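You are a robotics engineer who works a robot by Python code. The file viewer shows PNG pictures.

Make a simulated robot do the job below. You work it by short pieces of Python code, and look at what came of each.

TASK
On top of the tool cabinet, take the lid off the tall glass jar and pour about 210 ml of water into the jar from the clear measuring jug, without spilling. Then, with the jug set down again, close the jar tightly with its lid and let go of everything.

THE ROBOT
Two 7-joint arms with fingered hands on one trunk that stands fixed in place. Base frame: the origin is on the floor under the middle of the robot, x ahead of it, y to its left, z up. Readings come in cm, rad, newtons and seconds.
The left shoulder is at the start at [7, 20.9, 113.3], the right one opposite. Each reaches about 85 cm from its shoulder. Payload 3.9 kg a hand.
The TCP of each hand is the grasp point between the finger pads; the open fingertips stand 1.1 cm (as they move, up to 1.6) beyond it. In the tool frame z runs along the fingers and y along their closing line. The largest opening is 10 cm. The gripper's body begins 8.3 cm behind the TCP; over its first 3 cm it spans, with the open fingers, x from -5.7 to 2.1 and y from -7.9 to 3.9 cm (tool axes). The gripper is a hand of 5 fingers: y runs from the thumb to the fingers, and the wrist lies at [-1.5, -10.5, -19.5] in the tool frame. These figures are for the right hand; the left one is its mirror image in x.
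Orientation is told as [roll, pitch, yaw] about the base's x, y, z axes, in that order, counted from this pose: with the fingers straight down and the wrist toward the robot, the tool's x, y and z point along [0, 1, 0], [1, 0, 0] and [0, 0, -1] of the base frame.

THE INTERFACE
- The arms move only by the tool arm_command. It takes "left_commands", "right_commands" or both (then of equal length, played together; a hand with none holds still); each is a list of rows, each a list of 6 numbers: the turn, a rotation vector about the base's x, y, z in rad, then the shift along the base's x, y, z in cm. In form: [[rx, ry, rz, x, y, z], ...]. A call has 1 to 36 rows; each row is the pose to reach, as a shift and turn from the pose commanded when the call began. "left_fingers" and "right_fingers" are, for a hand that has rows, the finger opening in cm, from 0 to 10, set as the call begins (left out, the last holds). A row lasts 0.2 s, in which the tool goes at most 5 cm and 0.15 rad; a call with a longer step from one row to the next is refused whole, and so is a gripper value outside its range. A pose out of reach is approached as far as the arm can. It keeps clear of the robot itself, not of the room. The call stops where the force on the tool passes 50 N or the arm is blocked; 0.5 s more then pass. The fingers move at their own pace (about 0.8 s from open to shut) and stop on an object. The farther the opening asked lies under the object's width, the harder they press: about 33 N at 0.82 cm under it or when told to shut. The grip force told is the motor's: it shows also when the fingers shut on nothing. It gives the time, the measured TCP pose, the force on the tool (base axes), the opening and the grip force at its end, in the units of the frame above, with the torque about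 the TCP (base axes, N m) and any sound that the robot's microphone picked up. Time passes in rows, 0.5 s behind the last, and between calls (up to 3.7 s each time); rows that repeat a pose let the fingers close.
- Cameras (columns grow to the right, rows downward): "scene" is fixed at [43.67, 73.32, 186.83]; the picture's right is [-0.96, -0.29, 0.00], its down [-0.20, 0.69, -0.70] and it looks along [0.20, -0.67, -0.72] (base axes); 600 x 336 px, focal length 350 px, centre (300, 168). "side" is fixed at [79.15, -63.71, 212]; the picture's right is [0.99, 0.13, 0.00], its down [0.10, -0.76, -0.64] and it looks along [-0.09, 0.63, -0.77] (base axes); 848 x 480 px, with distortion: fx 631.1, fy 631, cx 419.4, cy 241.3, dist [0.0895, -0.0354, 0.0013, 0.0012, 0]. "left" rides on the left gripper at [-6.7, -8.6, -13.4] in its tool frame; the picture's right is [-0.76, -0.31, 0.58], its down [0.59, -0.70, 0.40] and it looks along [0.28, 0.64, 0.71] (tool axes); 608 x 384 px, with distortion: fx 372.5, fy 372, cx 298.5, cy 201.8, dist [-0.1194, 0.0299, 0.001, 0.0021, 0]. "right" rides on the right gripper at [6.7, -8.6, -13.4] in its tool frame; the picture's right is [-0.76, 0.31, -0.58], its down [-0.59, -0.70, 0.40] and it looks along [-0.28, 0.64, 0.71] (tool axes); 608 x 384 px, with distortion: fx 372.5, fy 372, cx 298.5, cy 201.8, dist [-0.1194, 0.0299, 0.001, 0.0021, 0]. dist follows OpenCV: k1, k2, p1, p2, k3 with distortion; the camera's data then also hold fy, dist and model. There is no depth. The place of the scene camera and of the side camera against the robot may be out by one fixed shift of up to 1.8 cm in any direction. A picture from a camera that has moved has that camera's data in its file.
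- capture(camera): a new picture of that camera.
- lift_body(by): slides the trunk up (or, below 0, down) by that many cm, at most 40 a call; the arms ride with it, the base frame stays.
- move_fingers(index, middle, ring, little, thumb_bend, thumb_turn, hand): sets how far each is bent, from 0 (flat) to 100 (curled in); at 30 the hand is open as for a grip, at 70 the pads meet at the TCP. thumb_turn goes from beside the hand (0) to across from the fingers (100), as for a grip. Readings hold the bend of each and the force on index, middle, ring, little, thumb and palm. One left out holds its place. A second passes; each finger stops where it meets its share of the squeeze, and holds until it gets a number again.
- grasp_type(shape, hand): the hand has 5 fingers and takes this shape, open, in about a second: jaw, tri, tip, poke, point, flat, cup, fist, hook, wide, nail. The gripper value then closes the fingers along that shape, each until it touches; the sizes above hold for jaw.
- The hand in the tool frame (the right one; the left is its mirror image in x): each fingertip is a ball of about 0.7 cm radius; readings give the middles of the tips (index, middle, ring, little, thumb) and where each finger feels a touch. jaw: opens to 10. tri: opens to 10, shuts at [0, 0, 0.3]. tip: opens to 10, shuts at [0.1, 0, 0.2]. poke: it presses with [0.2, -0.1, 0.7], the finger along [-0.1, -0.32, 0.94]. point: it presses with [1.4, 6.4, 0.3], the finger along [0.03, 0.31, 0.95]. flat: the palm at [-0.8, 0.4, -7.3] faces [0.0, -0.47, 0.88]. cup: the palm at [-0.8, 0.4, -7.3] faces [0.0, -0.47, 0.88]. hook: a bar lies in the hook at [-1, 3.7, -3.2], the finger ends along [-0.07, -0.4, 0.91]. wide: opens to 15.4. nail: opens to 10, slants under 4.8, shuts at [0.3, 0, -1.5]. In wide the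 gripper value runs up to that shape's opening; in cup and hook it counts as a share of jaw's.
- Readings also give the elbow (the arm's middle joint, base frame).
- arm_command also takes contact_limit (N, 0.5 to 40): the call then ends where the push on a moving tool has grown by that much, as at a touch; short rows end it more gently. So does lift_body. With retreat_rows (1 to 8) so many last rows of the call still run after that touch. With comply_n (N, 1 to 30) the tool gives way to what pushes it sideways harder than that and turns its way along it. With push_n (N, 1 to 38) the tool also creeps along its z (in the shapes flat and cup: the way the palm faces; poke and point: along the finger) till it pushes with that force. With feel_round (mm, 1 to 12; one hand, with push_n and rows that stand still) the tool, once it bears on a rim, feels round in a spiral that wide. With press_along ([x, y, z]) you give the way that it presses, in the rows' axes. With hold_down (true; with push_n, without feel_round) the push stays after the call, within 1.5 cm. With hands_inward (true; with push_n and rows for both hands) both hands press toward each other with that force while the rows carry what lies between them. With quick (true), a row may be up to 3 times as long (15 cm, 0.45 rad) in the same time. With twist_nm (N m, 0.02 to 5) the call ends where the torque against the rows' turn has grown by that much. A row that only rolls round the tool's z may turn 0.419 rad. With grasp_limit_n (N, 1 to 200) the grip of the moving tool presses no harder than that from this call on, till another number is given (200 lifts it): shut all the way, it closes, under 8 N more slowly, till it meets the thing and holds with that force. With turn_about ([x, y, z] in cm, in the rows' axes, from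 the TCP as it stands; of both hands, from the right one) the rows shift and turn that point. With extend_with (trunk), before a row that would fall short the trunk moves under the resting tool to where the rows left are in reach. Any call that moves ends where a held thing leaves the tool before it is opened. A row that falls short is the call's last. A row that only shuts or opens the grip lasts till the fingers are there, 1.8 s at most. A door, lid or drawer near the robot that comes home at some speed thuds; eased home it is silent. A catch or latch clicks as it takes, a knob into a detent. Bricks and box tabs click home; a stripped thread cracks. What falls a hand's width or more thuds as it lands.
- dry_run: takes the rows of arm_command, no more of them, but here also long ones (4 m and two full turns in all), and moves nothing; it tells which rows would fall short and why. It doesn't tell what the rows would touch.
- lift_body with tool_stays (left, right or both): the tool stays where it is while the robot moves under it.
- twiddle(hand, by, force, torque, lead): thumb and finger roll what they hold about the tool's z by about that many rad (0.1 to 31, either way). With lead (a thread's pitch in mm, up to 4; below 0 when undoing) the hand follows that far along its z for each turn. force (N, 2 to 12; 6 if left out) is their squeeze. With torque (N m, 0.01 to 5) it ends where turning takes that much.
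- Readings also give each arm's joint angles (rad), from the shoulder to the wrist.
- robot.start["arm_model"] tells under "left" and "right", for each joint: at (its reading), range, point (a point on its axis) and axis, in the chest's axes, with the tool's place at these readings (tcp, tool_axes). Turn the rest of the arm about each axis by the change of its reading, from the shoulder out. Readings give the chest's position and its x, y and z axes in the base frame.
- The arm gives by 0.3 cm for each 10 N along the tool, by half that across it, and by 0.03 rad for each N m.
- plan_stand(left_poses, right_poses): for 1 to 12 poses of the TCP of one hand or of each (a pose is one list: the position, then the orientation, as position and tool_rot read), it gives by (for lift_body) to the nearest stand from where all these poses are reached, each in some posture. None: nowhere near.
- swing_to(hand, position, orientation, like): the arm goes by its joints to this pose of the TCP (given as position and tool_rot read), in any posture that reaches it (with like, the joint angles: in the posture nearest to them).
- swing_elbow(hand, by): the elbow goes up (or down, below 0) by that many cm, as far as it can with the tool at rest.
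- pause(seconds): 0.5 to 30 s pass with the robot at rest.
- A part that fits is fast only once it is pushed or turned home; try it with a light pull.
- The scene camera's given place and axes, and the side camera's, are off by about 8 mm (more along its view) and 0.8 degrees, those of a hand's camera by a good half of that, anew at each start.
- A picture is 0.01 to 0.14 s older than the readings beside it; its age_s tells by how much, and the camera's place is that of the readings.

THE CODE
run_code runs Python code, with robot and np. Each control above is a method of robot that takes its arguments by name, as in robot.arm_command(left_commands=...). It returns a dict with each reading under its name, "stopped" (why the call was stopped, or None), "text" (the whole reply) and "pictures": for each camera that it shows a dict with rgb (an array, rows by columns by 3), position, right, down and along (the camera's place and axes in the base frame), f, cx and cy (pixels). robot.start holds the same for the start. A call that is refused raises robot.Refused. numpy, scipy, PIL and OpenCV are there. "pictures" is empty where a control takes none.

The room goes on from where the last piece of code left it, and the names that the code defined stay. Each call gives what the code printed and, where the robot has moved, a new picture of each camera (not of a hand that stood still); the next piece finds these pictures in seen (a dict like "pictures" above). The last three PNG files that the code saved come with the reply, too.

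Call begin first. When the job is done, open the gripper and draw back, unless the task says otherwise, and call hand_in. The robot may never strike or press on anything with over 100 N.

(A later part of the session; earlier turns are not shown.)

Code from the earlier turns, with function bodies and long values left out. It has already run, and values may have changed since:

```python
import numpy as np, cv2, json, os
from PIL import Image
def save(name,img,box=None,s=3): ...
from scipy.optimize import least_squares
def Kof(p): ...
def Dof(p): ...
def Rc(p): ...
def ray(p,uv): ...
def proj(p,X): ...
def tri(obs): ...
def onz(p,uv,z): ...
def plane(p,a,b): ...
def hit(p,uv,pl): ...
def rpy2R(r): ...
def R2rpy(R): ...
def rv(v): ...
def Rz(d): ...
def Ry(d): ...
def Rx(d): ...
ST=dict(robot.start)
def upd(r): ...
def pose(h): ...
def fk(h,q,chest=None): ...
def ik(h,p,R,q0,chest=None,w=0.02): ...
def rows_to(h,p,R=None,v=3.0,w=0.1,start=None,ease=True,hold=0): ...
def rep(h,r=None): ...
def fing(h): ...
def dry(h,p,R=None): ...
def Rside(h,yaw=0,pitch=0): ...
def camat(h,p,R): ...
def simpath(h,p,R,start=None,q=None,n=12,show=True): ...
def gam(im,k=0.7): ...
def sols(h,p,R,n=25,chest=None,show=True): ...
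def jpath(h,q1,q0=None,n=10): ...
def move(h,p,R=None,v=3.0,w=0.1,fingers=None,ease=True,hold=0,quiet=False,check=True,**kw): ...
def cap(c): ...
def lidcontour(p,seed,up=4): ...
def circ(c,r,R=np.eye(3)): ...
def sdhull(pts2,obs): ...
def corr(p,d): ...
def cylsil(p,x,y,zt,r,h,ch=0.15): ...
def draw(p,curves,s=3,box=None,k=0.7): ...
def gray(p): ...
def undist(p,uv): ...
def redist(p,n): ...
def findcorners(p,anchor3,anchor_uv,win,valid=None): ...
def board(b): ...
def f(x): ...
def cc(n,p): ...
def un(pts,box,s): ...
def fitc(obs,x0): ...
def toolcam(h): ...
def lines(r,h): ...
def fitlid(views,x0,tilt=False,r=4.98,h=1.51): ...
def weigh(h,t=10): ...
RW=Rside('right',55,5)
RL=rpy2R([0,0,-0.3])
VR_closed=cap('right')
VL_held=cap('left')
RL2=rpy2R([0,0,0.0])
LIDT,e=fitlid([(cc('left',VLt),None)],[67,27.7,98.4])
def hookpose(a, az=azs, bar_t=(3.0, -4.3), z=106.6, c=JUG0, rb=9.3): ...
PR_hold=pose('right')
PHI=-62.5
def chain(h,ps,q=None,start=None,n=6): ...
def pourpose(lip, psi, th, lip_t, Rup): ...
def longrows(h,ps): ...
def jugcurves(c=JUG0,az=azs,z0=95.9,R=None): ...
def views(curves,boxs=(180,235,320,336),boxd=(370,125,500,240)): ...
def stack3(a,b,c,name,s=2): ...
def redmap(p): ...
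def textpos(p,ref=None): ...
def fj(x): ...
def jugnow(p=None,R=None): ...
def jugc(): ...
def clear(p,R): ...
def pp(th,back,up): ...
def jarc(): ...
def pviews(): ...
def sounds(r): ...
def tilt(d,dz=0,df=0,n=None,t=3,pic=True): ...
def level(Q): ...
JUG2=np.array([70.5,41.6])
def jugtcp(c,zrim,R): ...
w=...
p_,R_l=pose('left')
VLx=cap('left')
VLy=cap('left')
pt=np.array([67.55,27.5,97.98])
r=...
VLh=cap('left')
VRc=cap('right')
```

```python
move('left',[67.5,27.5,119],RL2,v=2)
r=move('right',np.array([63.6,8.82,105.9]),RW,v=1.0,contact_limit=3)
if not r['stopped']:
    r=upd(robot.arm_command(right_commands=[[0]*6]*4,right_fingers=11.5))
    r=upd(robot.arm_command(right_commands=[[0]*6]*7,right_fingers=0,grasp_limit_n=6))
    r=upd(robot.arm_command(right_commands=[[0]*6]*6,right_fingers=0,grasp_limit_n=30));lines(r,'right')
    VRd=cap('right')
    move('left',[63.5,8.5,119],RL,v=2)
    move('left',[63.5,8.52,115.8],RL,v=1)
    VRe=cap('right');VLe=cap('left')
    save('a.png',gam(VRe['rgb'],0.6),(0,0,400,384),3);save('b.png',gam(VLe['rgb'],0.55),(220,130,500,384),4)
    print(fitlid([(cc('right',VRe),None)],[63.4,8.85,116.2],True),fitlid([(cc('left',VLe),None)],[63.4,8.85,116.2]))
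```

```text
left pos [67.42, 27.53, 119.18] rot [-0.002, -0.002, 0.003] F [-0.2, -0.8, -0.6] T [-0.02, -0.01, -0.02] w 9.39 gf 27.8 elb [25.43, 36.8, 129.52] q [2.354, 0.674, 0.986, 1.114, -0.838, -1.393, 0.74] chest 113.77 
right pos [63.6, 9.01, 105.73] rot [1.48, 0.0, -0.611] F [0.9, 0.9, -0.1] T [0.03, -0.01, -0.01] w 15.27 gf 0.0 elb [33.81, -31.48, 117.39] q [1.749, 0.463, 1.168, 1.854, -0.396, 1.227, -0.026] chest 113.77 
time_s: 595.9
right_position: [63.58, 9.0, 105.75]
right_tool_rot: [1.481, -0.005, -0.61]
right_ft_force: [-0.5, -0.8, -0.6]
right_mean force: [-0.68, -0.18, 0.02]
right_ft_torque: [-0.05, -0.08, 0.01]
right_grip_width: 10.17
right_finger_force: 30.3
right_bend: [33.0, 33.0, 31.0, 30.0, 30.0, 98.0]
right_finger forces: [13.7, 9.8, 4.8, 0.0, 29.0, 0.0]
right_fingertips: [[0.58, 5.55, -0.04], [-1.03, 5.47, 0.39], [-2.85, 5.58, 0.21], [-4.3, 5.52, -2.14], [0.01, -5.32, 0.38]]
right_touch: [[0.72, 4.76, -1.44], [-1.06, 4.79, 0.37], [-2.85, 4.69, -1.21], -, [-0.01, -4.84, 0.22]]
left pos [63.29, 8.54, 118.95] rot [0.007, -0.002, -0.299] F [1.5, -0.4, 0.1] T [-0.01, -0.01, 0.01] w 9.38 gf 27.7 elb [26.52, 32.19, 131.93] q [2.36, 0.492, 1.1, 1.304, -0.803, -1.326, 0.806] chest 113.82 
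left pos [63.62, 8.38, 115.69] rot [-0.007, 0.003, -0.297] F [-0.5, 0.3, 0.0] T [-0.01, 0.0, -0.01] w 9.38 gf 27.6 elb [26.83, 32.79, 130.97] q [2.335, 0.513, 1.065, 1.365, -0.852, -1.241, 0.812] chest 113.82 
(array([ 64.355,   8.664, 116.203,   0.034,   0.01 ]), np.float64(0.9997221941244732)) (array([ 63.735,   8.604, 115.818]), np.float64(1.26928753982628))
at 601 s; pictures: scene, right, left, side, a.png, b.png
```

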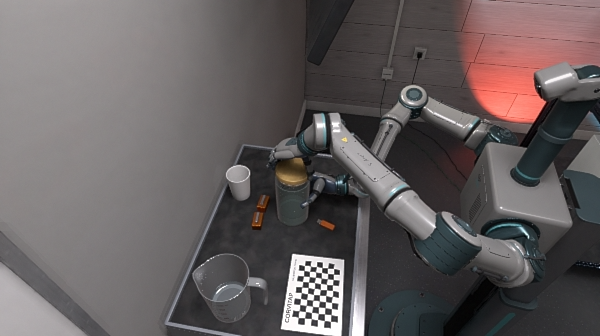

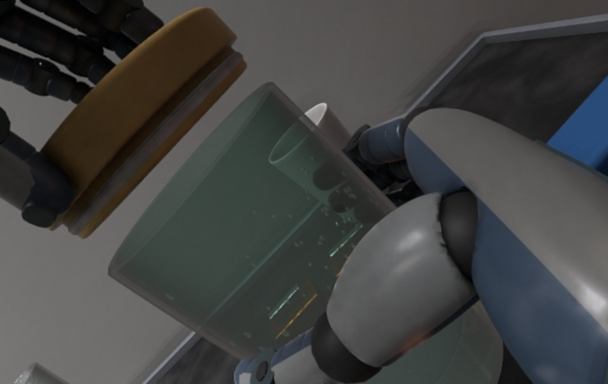

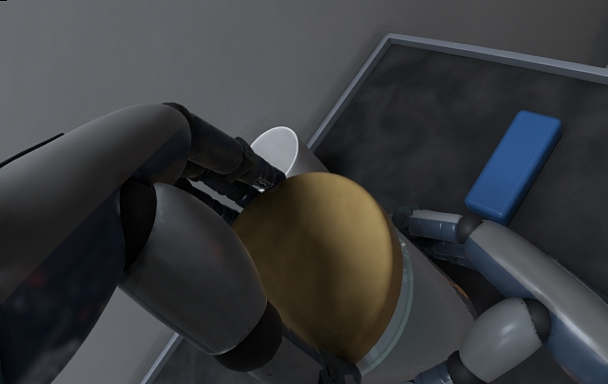

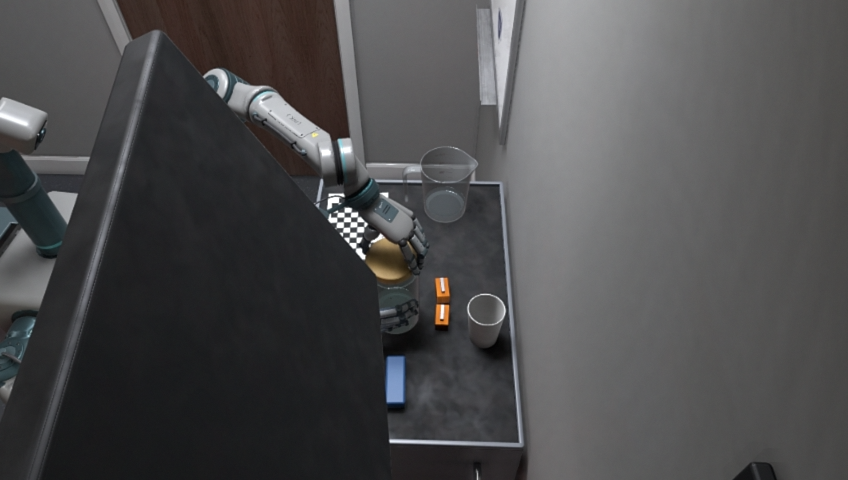

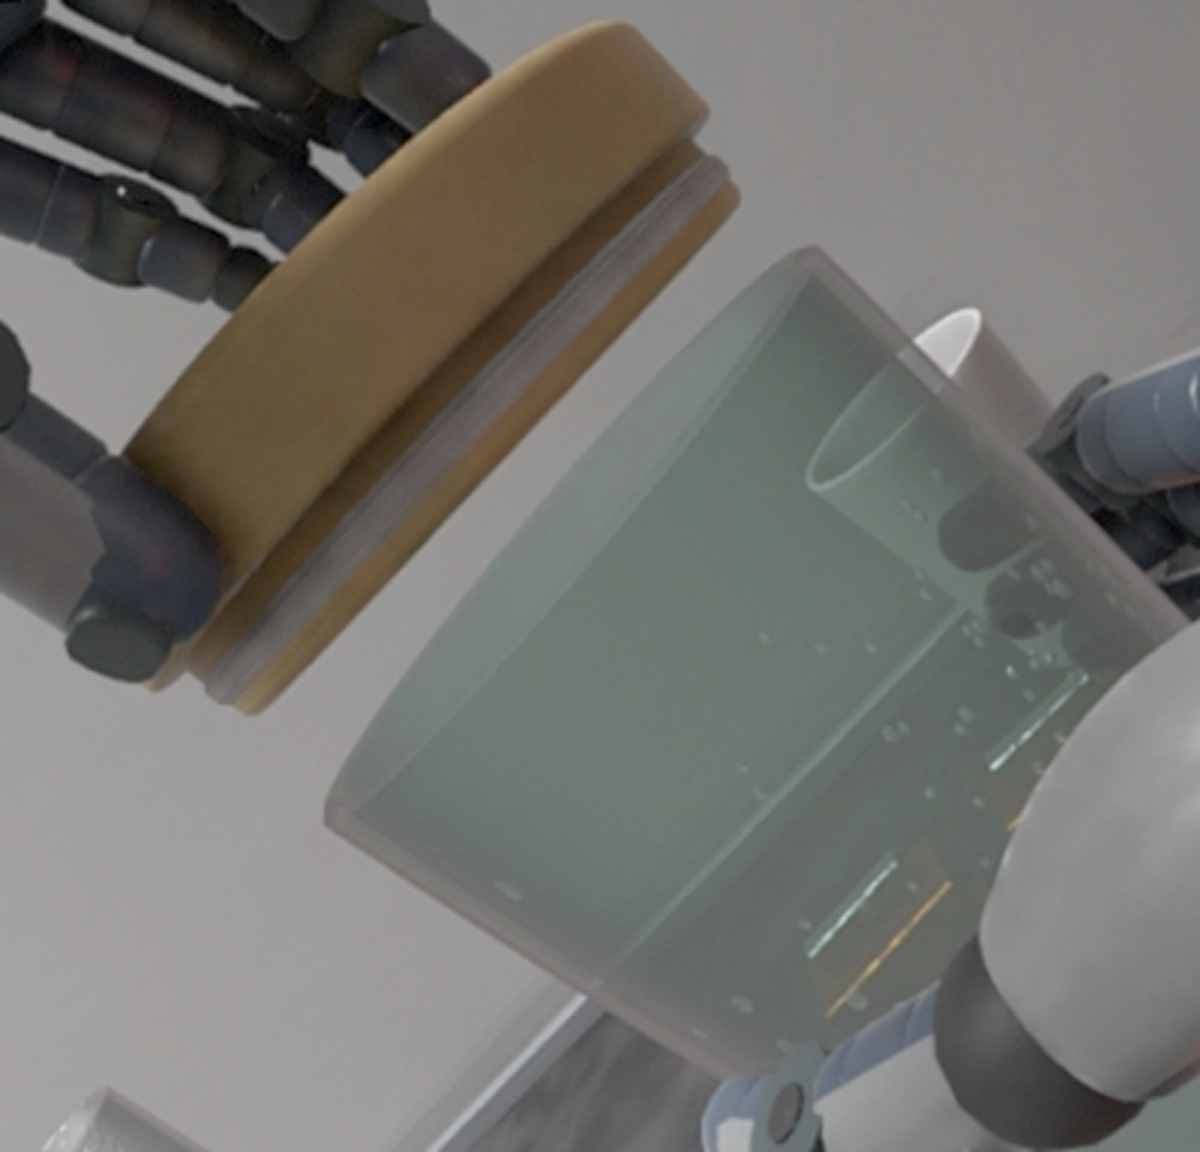

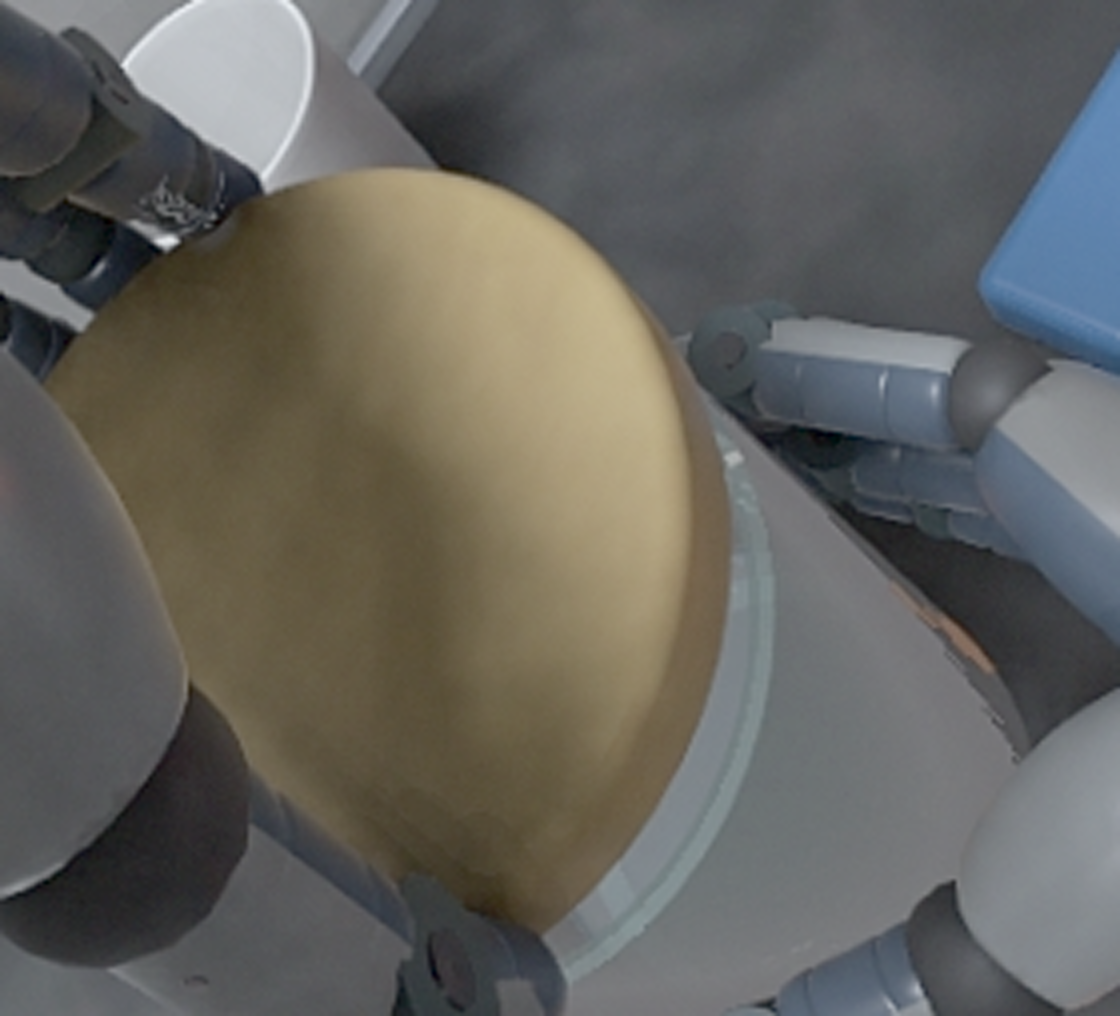

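```python
re_,le_=cc('right',VRe),cc('left',VLe)
jr=un([(812,246),(750,278),(680,340),(600,423),(500,535),(420,640),(360,735),(325,812),(400,872),(520,945),(700,1060),(860,290),(950,375),(1030,450)],(0,0),3)
ltop=un([(600,22),(540,45),(490,77),(400,153),(300,245),(220,330),(150,420),(660,60),(705,105)],(0,0),3)
llow=un([(690,125),(600,197),(500,292),(400,402),(300,515),(150,688)],(0,0),3)
jl=un([(745,460),(768,540),(774,620),(765,710),(735,800),(690,870),(630,937),(580,978)],(220,130),4)
ll=un([(300,181),(400,167),(520,198),(620,280),(690,380),(725,480),(728,580),(705,700),(660,810),(600,885),(75,340),(160,260)],(220,130),4)
def lidsil(p,c,R,r=4.98,h=1.51):
    n=R[:,2];return proj(p,np.r_[circ(c,r-.15,R),circ(c-.15*n,r,R),circ(c-h*n,r,R)])
def fa(x):
    J=x[:3];Lc=x[3:6];R=rv([x[6],x[7],0]);rj=x[8];off=x[9:12]
    l2=dict(le_);l2['position']=le_['position']+off
    return np.concatenate([sdhull(proj(re_,np.r_[circ(J,rj-.08),circ(J-[0,0,.1],rj),circ(J-[0,0,9],rj)]),jr),sdhull(lidsil(re_,Lc,R),ltop),
      0.5*sdhull(proj(re_,circ(Lc-1.51*R[:,2],4.98,R)),llow),sdhull(proj(l2,circ(J-[0,0,.05],rj)),jl),sdhull(lidsil(l2,Lc,R),ll),off/0.3,[(rj-4.96)/0.03,x[6]/0.02,x[7]/0.02]])
sa=least_squares(fa,[63.7,8.9,112.25,63.5,8.7,116.1,0,0,4.96,0,0,0]);print(sa.x,np.sqrt(np.mean(sa.fun**2)))
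DL=sa.x[:2]-sa.x[3:5];print('needed shift',DL,'gap',sa.x[5]-1.51-sa.x[2])
```

```text
[ 63.767   8.91  112.53   63.694   8.657 116.111   0.034  -0.004   4.956   0.095   0.073   0.101] 0.7871650535008958
needed shift [0.073 0.253] gap 2.0705393423138787
at 601 s; pictures: none, as the robot has not moved
```

```python
plug=un([(738,200),(680,263),(600,347),(520,430),(450,505),(390,568),(330,632),(255,713)],(0,0),3)
def fa2(x):
    J=x[:3];Lc=x[3:6];R=rv([x[6],x[7],0]);rj=x[8];off=x[9:12];RJ_=rv([x[12],x[13],0]);nJ=RJ_[:,2]
    l2=dict(le_);l2['position']=le_['position']+off
    return np.concatenate([sdhull(proj(re_,np.r_[circ(J,rj-.08,RJ_),circ(J-.1*nJ,rj,RJ_),circ(J-9*nJ,rj,RJ_)]),jr),sdhull(lidsil(re_,Lc,R),ltop),
      0.5*sdhull(proj(re_,circ(Lc-1.51*R[:,2],4.98,R)),llow),sdhull(proj(re_,np.r_[circ(Lc-x[14]*R[:,2],x[15],R),circ(Lc,x[15],R)]),plug),
      sdhull(proj(l2,circ(J-.05*nJ,rj,RJ_)),jl),sdhull(lidsil(l2,Lc,R),ll),off/0.3,[(rj-4.96)/0.03,x[6]/0.03,x[7]/0.03,x[12]/0.02,x[13]/0.02,(x[14]-2.6)/0.1,(x[15]-4.5)/0.1]])
sa=least_squares(fa2,np.r_[sa.x[:12],0,0,2.6,4.5]);print(sa.x,np.sqrt(np.mean(sa.fun**2)))
x=sa.x;R_=rv([x[6],x[7],0]);RJ_=rv([x[12],x[13],0])
print('rel tilt',x[6:8]-x[12:14],'shift',(x[:3]-(x[3:6]-x[14]*R_[:,2])))
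Image.fromarray(draw(re_,[circ(x[:3],x[8],RJ_),circ(x[3:6],4.98,R_),circ(x[3:6]-1.51*R_[:,2],4.98,R_),circ(x[3:6]-x[14]*R_[:,2],x[15],R_)],3,(0,0,400,384),0.6)).save('a.png')
rep('left');rep('right')
```

```text
[ 63.755   8.915 112.455  63.608   8.632 116.108   0.042  -0.004   4.978   0.006   0.054   0.088   0.007  -0.023   2.426   4.522] 0.6794928929017677
rel tilt [0.035 0.019] shift [ 0.138  0.181 -1.229]
left pos [63.62, 8.38, 115.69] rot [-0.007, 0.003, -0.297] F [-0.5, 0.3, 0.0] T [-0.01, 0.0, -0.01] w 9.38 gf 27.6 elb [26.83, 32.79, 130.97] q [2.335, 0.513, 1.065, 1.365, -0.852, -1.241, 0.812] chest 113.82 
right pos [63.58, 9.0, 105.74] rot [1.481, 0.0, -0.611] F [-0.7, -0.9, 0.6] T [-0.04, -0.01, 0.0] w 10.17 gf 30.7 elb [33.83, -31.23, 117.65] q [1.749, 0.463, 1.168, 1.854, -0.398, 1.229, -0.026] chest 113.82
at 601 s; pictures: a.png
```

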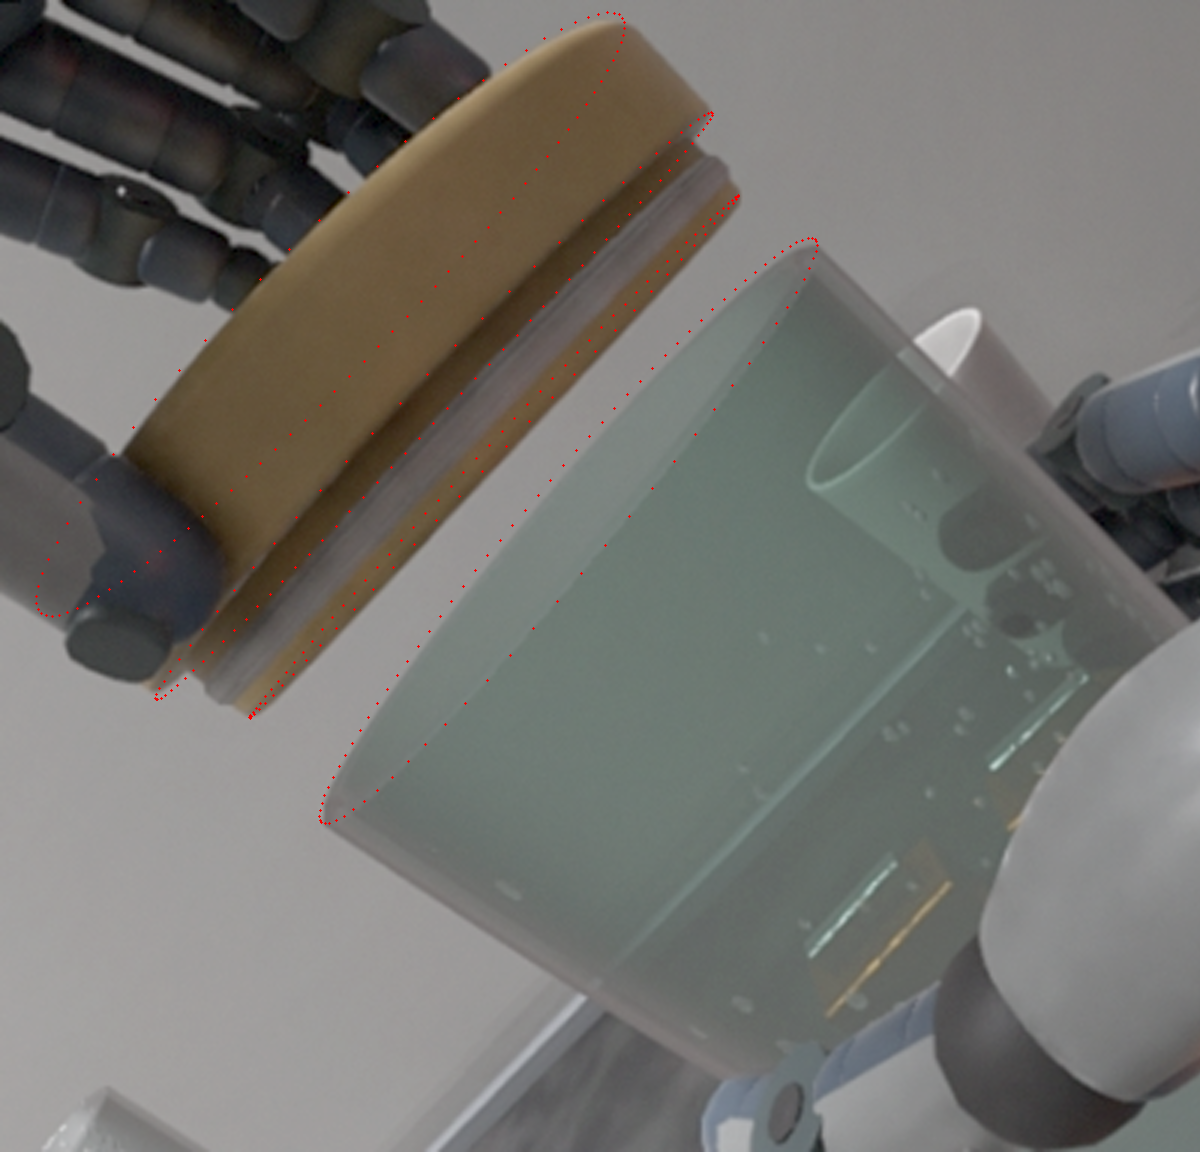

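```python
pb=x[3:6]-x[14]*R_[:,2]-pose('left')[0]
rows=[list(map(float,np.r_[np.array([-0.034,-0.003,0])*s_,np.array([0.13,0.18,-0.9])*s_])) for s_ in np.linspace(0.2,1,5)]
r=upd(robot.arm_command(left_commands=rows,turn_about=list(map(float,pb))));rep('left',r)
VRf=cap('right');VLf=cap('left')
save('a.png',gam(VRf['rgb'],0.6),(0,0,400,384),3);save('b.png',gam(VLf['rgb'],0.55),(220,130,500,384),4)
```

```text
left pos [63.68, 8.61, 114.91] rot [-0.036, -0.009, -0.297] F [-0.4, 0.0, -0.1] T [0.0, 0.02, 0.01] w 9.38 gf 27.9 elb [26.74, 33.77, 130.58] q [2.327, 0.545, 1.059, 1.391, -0.866, -1.197, 0.806] chest 113.82
at 602 s; pictures: scene, left, side, a.png, b.png
```

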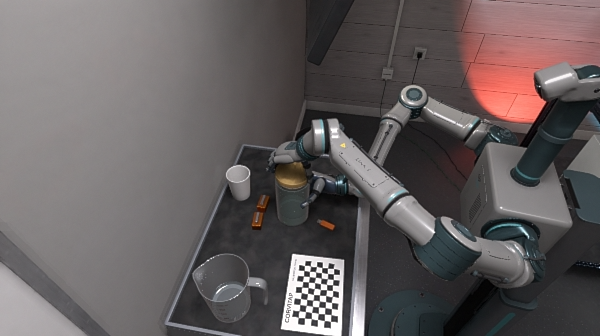

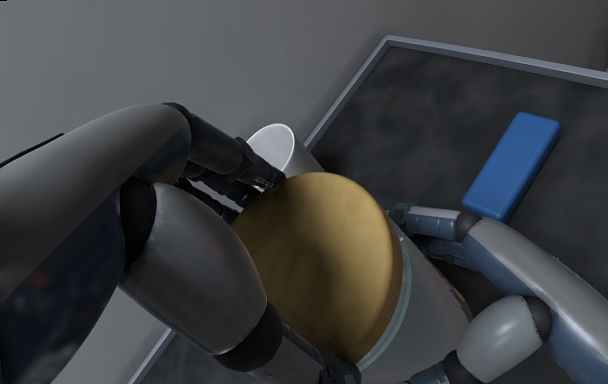

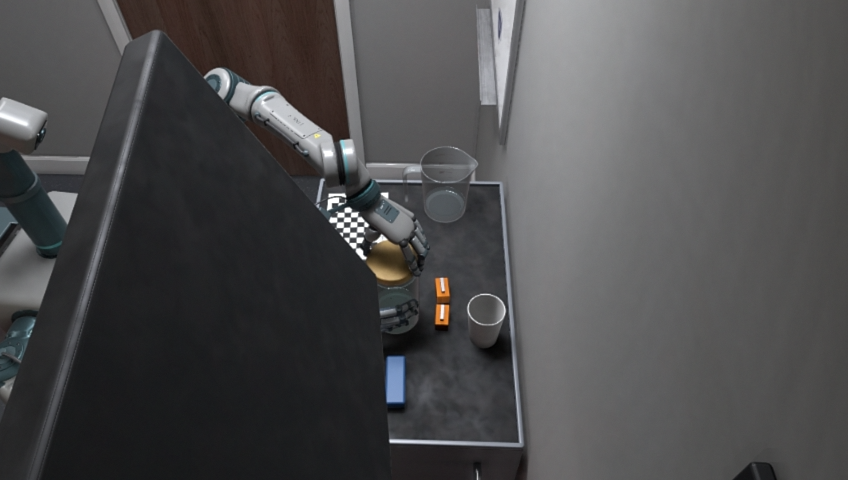

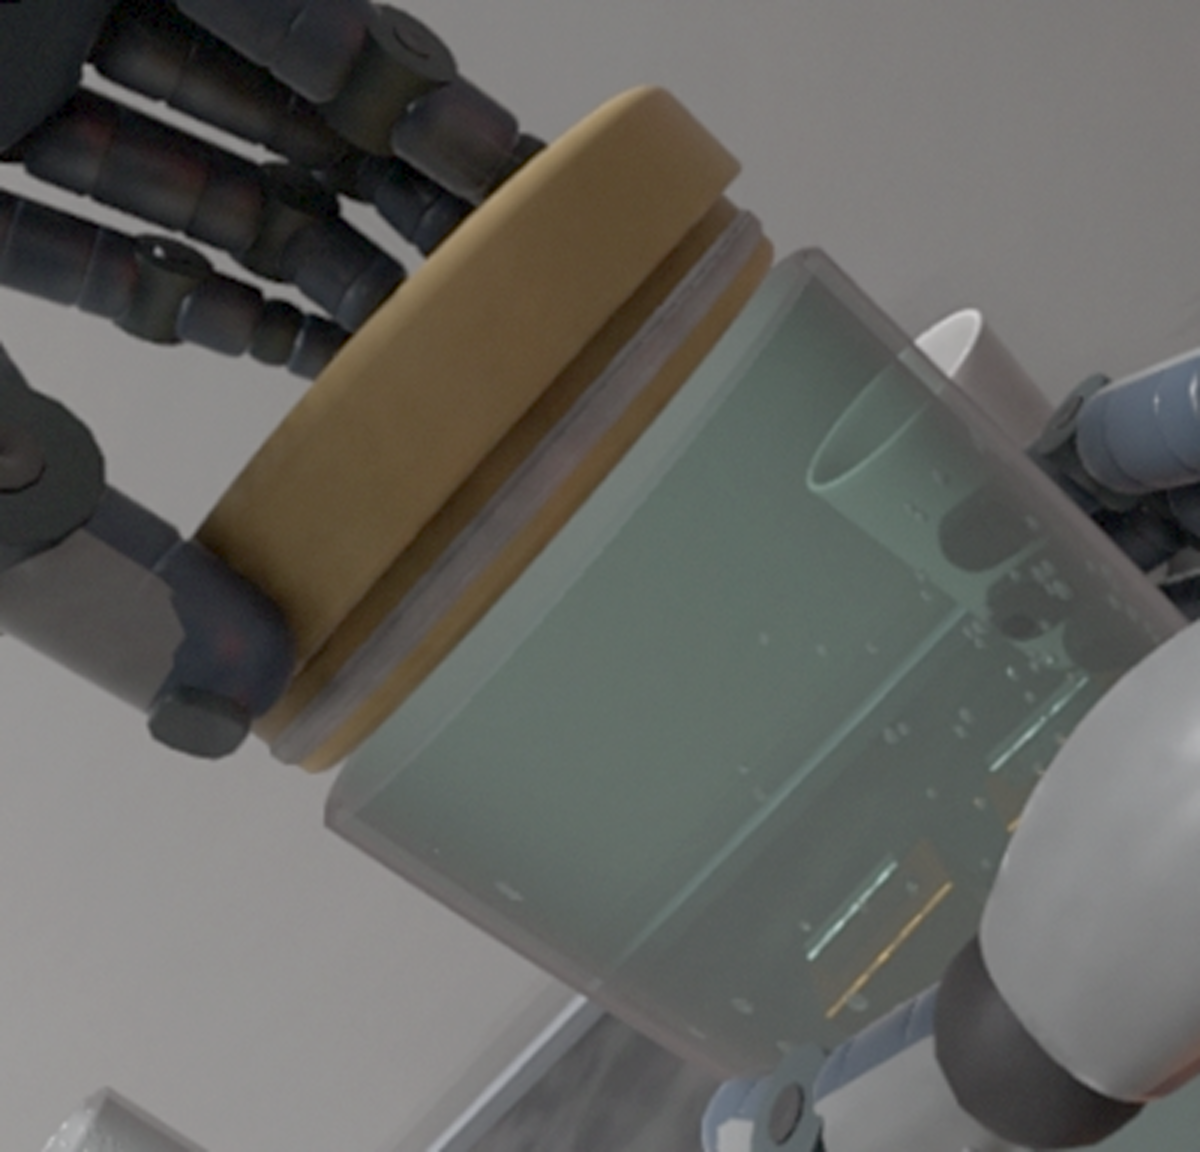

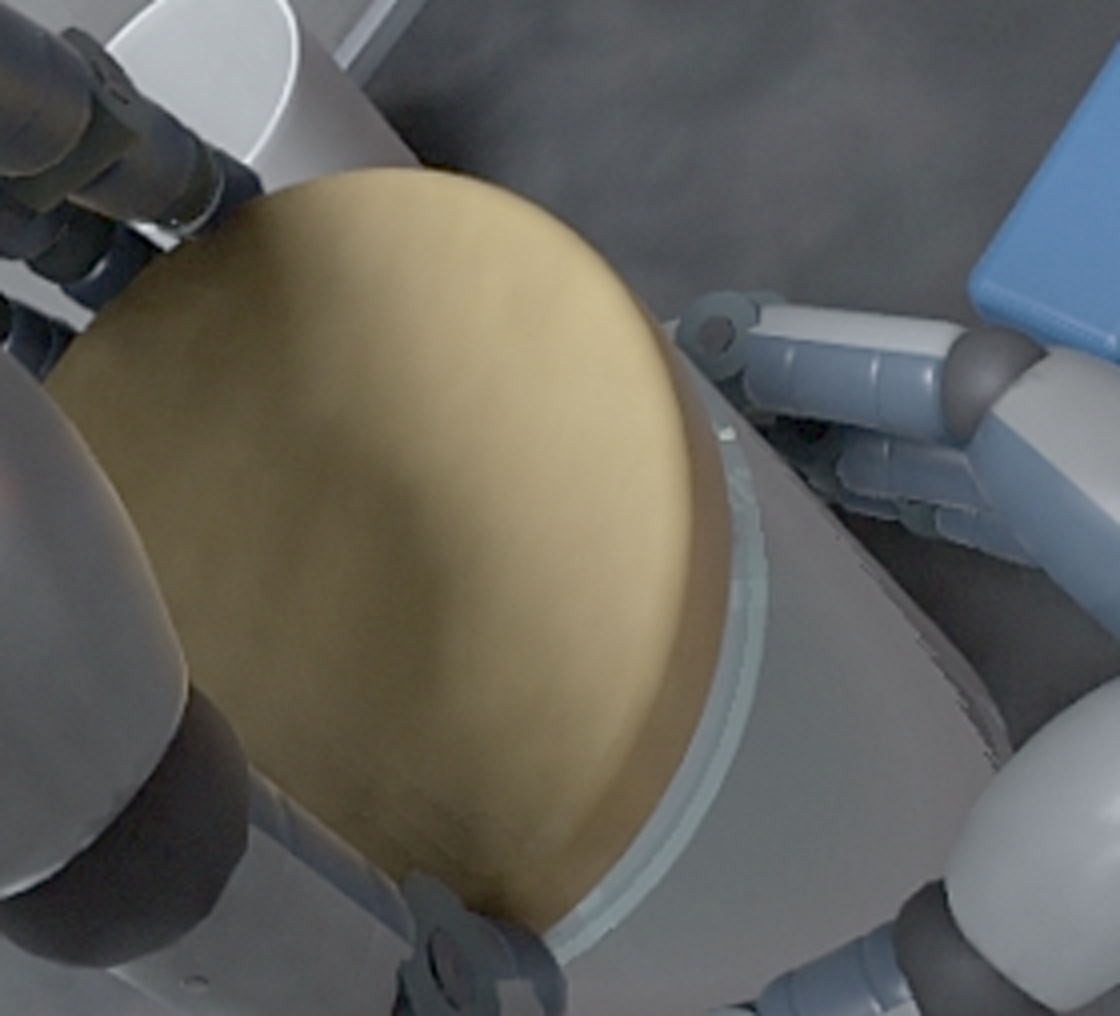

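```python
r=upd(robot.arm_command(left_commands=[[0,0,0,0,0,-0.1*i] for i in range(1,19)],contact_limit=6));lines(r,'left');print(r['stopped']);rep('right')
VRg=cap('right');save('a.png',gam(VRg['rgb'],0.6),(0,0,400,384),3)
```

```text
time_s: 606.5
left_position: [63.69, 8.72, 113.5]
left_tool_rot: [-0.036, -0.005, -0.297]
left_ft_force: [0.1, 0.4, 1.2]
left_ft_torque: [-0.03, 0.0, 0.06]
left_grip_width: 9.44
left_finger_force: 27.7
left_bend: [33.0, 35.0, 38.0, 36.0, 31.0, 99.0]
left_finger forces: [14.2, 11.0, 0.1, 0.0, 25.5, 0.1]
left_fingertips: [[-0.62, 5.16, 0.07], [1.12, 4.95, 0.47], [2.77, 4.7, -0.05], [4.28, 4.93, -1.77], [0.03, -5.61, 0.32]]
left_touch: [[-0.6, 4.61, -0.47], [1.08, 4.61, 0.39], -, -, [0.07, -5.18, 0.33]]
stopped in row 18 (left hand): the force on the tool changed by as much as was asked; the commanded pose now lies on the row's line, as far along as the tool got
stopped in row 18 (left hand): the force on the tool changed by as much as was asked; the commanded pose now lies on the row's line, as far along as the tool got
right pos [63.59, 8.98, 105.75] rot [1.482, -0.001, -0.611] F [-0.6, 0.4, -0.7] T [-0.01, -0.02, -0.02] w 10.18 gf 29.9 elb [33.83, -31.23, 117.65] q [1.749, 0.461, 1.166, 1.854, -0.398, 1.229, -0.026] chest 113.9
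at 606 s; pictures: scene, left, side, a.png
```

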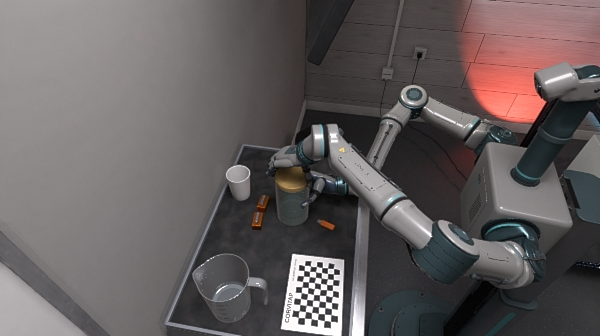

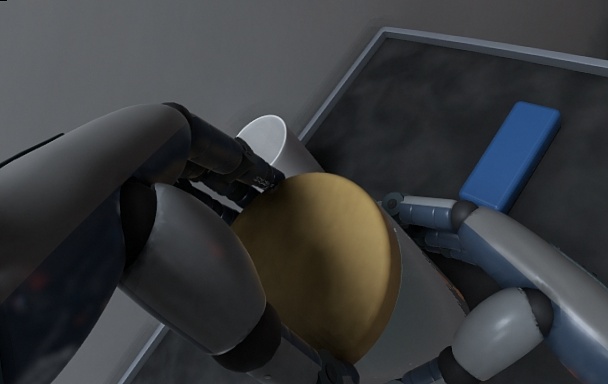

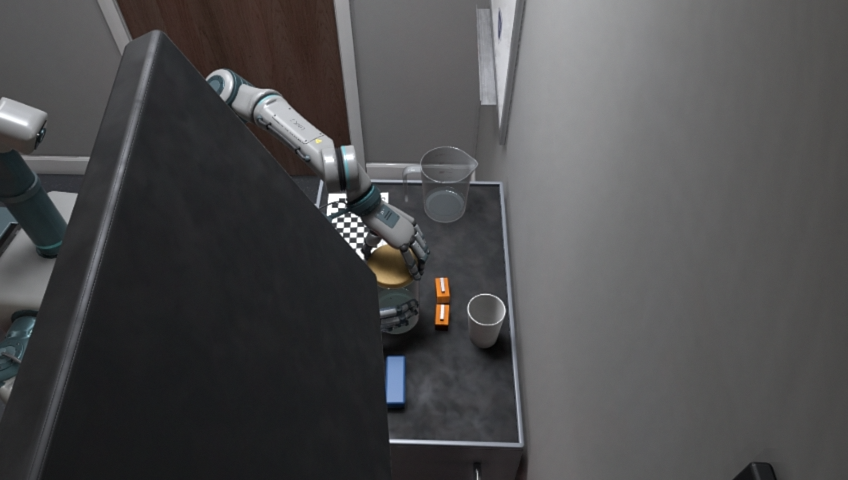

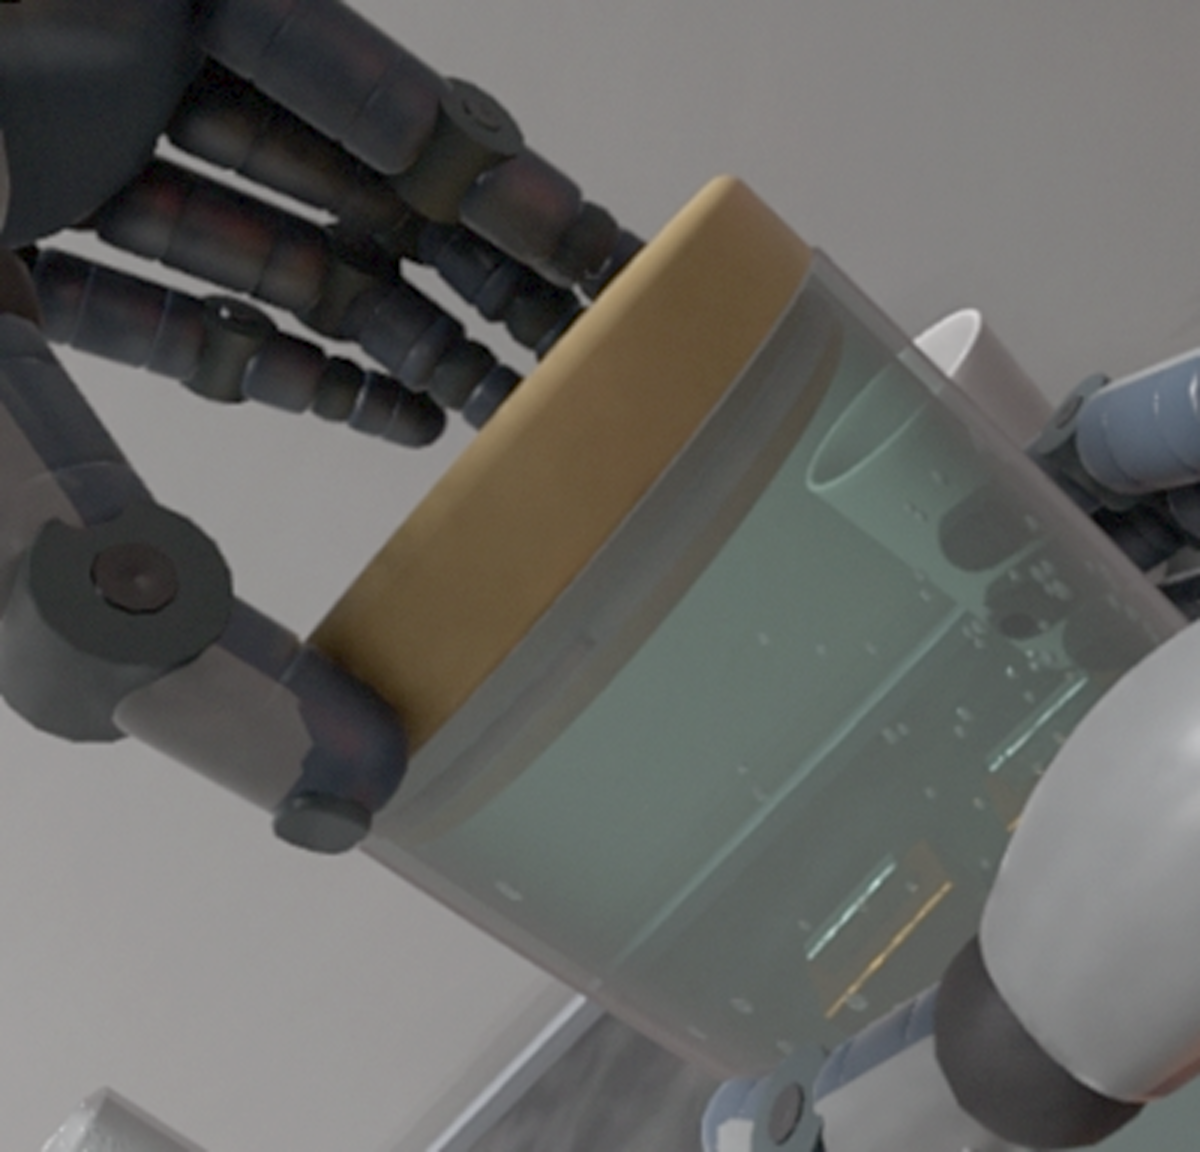

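```python
r=upd(robot.arm_command(left_commands=[[0]*6]*10,push_n=20));lines(r,'left');print(r['stopped']);rep('right')
VRh=cap('right');save('a.png',gam(VRh['rgb'],0.6),(0,0,400,384),3)
```

```text
time_s: 608.6
left_position: [63.63, 8.7, 113.34]
left_tool_rot: [-0.036, -0.011, -0.296]
left_ft_force: [-0.5, 2.4, 19.3]
left_mean force: [0.4, 1.9, 16.42]
left_ft_torque: [0.14, 0.3, -0.03]
left_grip_width: 9.52
left_finger_force: 27.9
left_bend: [33.0, 35.0, 39.0, 36.0, 32.0, 99.0]
left_finger forces: [15.1, 9.4, 2.5, 0.0, 26.8, 0.0]
left_fingertips: [[-0.57, 5.31, 0.12], [1.11, 5.2, 0.33], [2.82, 4.65, 0.13], [4.28, 4.93, -1.77], [0.2, -5.57, 0.21]]
left_touch: [[-0.59, 4.7, -0.58], [1.16, 4.68, 0.32], [2.66, 4.23, -0.04], -, [0.12, -5.0, 0.27]]
heard: snap
None
right pos [63.48, 8.96, 105.77] rot [1.482, -0.002, -0.613] F [2.6, 0.3, -0.3] T [0.04, -0.01, 0.01] w 10.21 gf 29.9 elb [33.71, -31.06, 117.43] q [1.747, 0.461, 1.166, 1.85, -0.398, 1.227, -0.024] chest 113.89
at 609 s; pictures: scene, side, a.png
```

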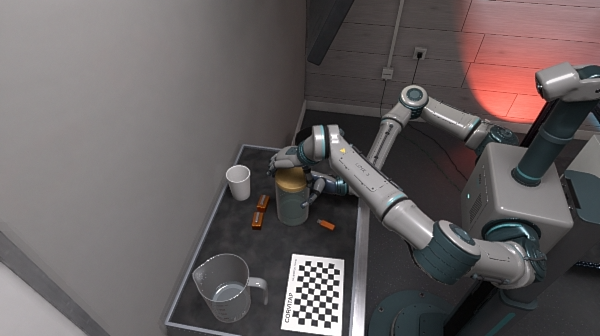

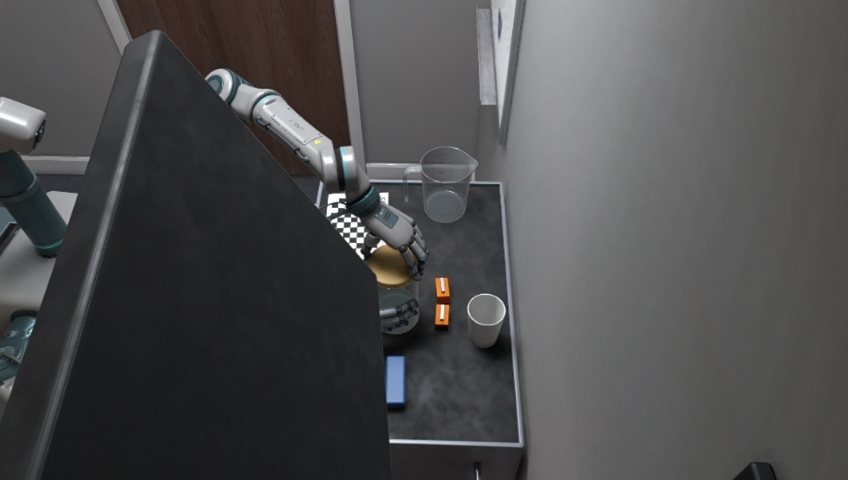

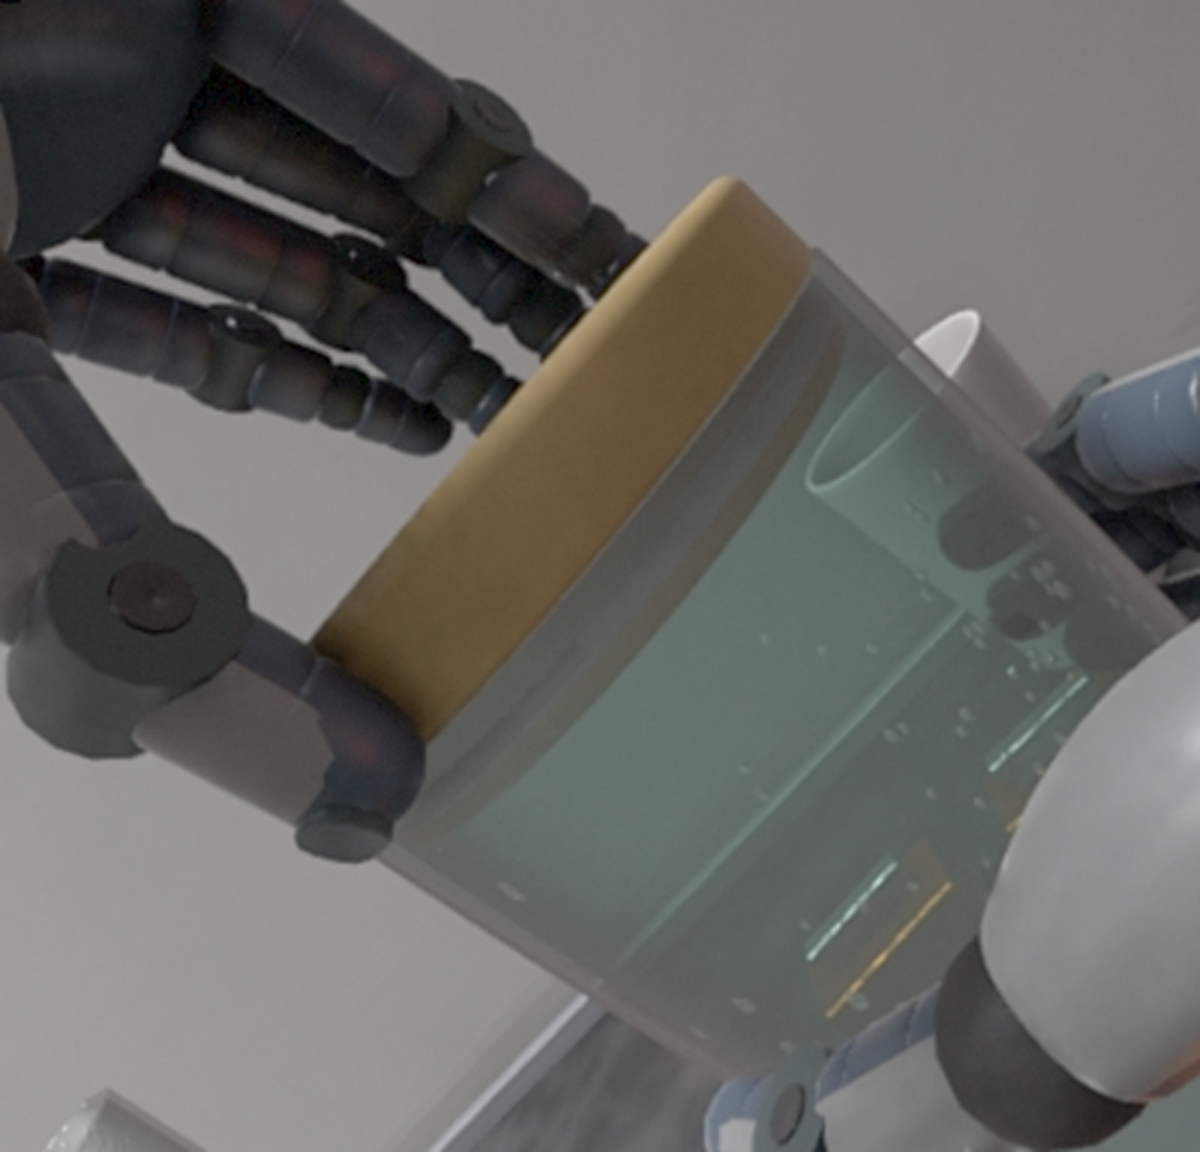

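```python
w=weigh('left',1)
if w[2]>10:
    r=upd(robot.arm_command(left_commands=[[0,0,0,0,0,0.1],[0,0,0,0,0,0.2]]));print(sounds(r));w=weigh('left',1)
r=upd(robot.arm_command(left_commands=[[0]*6]*6,left_fingers=13));print(sounds(r));fing('left');rep('left')
if max(ST['left_finger forces'])<0.6:
    r=move('left',pose('left')[0]+[0,0,7],RL,v=1.2);print(sounds(r))
    r=move('left',[52,30,126],rpy2R([0,0,-0.1]),v=3);print(sounds(r))
VRi=cap('right');print(fitlid([(cc('right',VRi),None)],[63.6,8.9,113.8],True))
save('a.png',gam(np.hstack([VR_closed['rgb'][30:384,40:400],VRi['rgb'][30:384,40:400]]),0.6),None,2.2)
```

```text
left mean force [0.01, 2.5, 19.62] t 609.6
[]
left mean force [-0.63, 2.03, 16.53] t 611.1
[]
left bend [21.0, 21.0, 20.0, 11.0, 0.0, 100.0] forces [0.0, 0.0, 0.0, 0.0, 0.0, 0.1] tips [[-0.6, 6.95, -1.0], [1.21, 7.27, -0.63], [2.85, 7.33, -0.92], [4.41, 6.69, -3.11], [0.03, -7.19, -0.39]]
left pos [63.65, 8.71, 113.42] rot [-0.034, -0.004, -0.299] F [0.1, -0.2, -0.3] T [0.0, -0.02, -0.01] w 12.94 gf 0.0 elb [27.28, 34.12, 130.16] q [2.309, 0.557, 1.054, 1.421, -0.897, -1.173, 0.817] chest 113.88 
left pos [63.7, 8.7, 119.3] rot [-0.003, -0.003, -0.306] F [-0.1, 0.4, 0.7] T [0.02, 0.03, -0.01] w 12.94 gf 0.0 elb [26.58, 31.99, 131.83] q [2.358, 0.489, 1.094, 1.278, -0.78, -1.319, 0.777] chest 113.86 
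[]
left pos [51.99, 30.04, 126.02] rot [0.002, -0.008, -0.096] F [0.7, 0.5, 0.2] T [0.01, 0.01, 0.0] w 12.94 gf 0.1 elb [15.11, 44.42, 127.94] q [2.717, 1.051, 1.042, 1.58, -0.738, -1.756, 0.913] chest 113.86 
[]
(array([ 63.832,   8.931, 113.736,   0.003,  -0.003]), np.float64(0.12440738766572679))
at 620 s; pictures: scene, left, side, a.png
```

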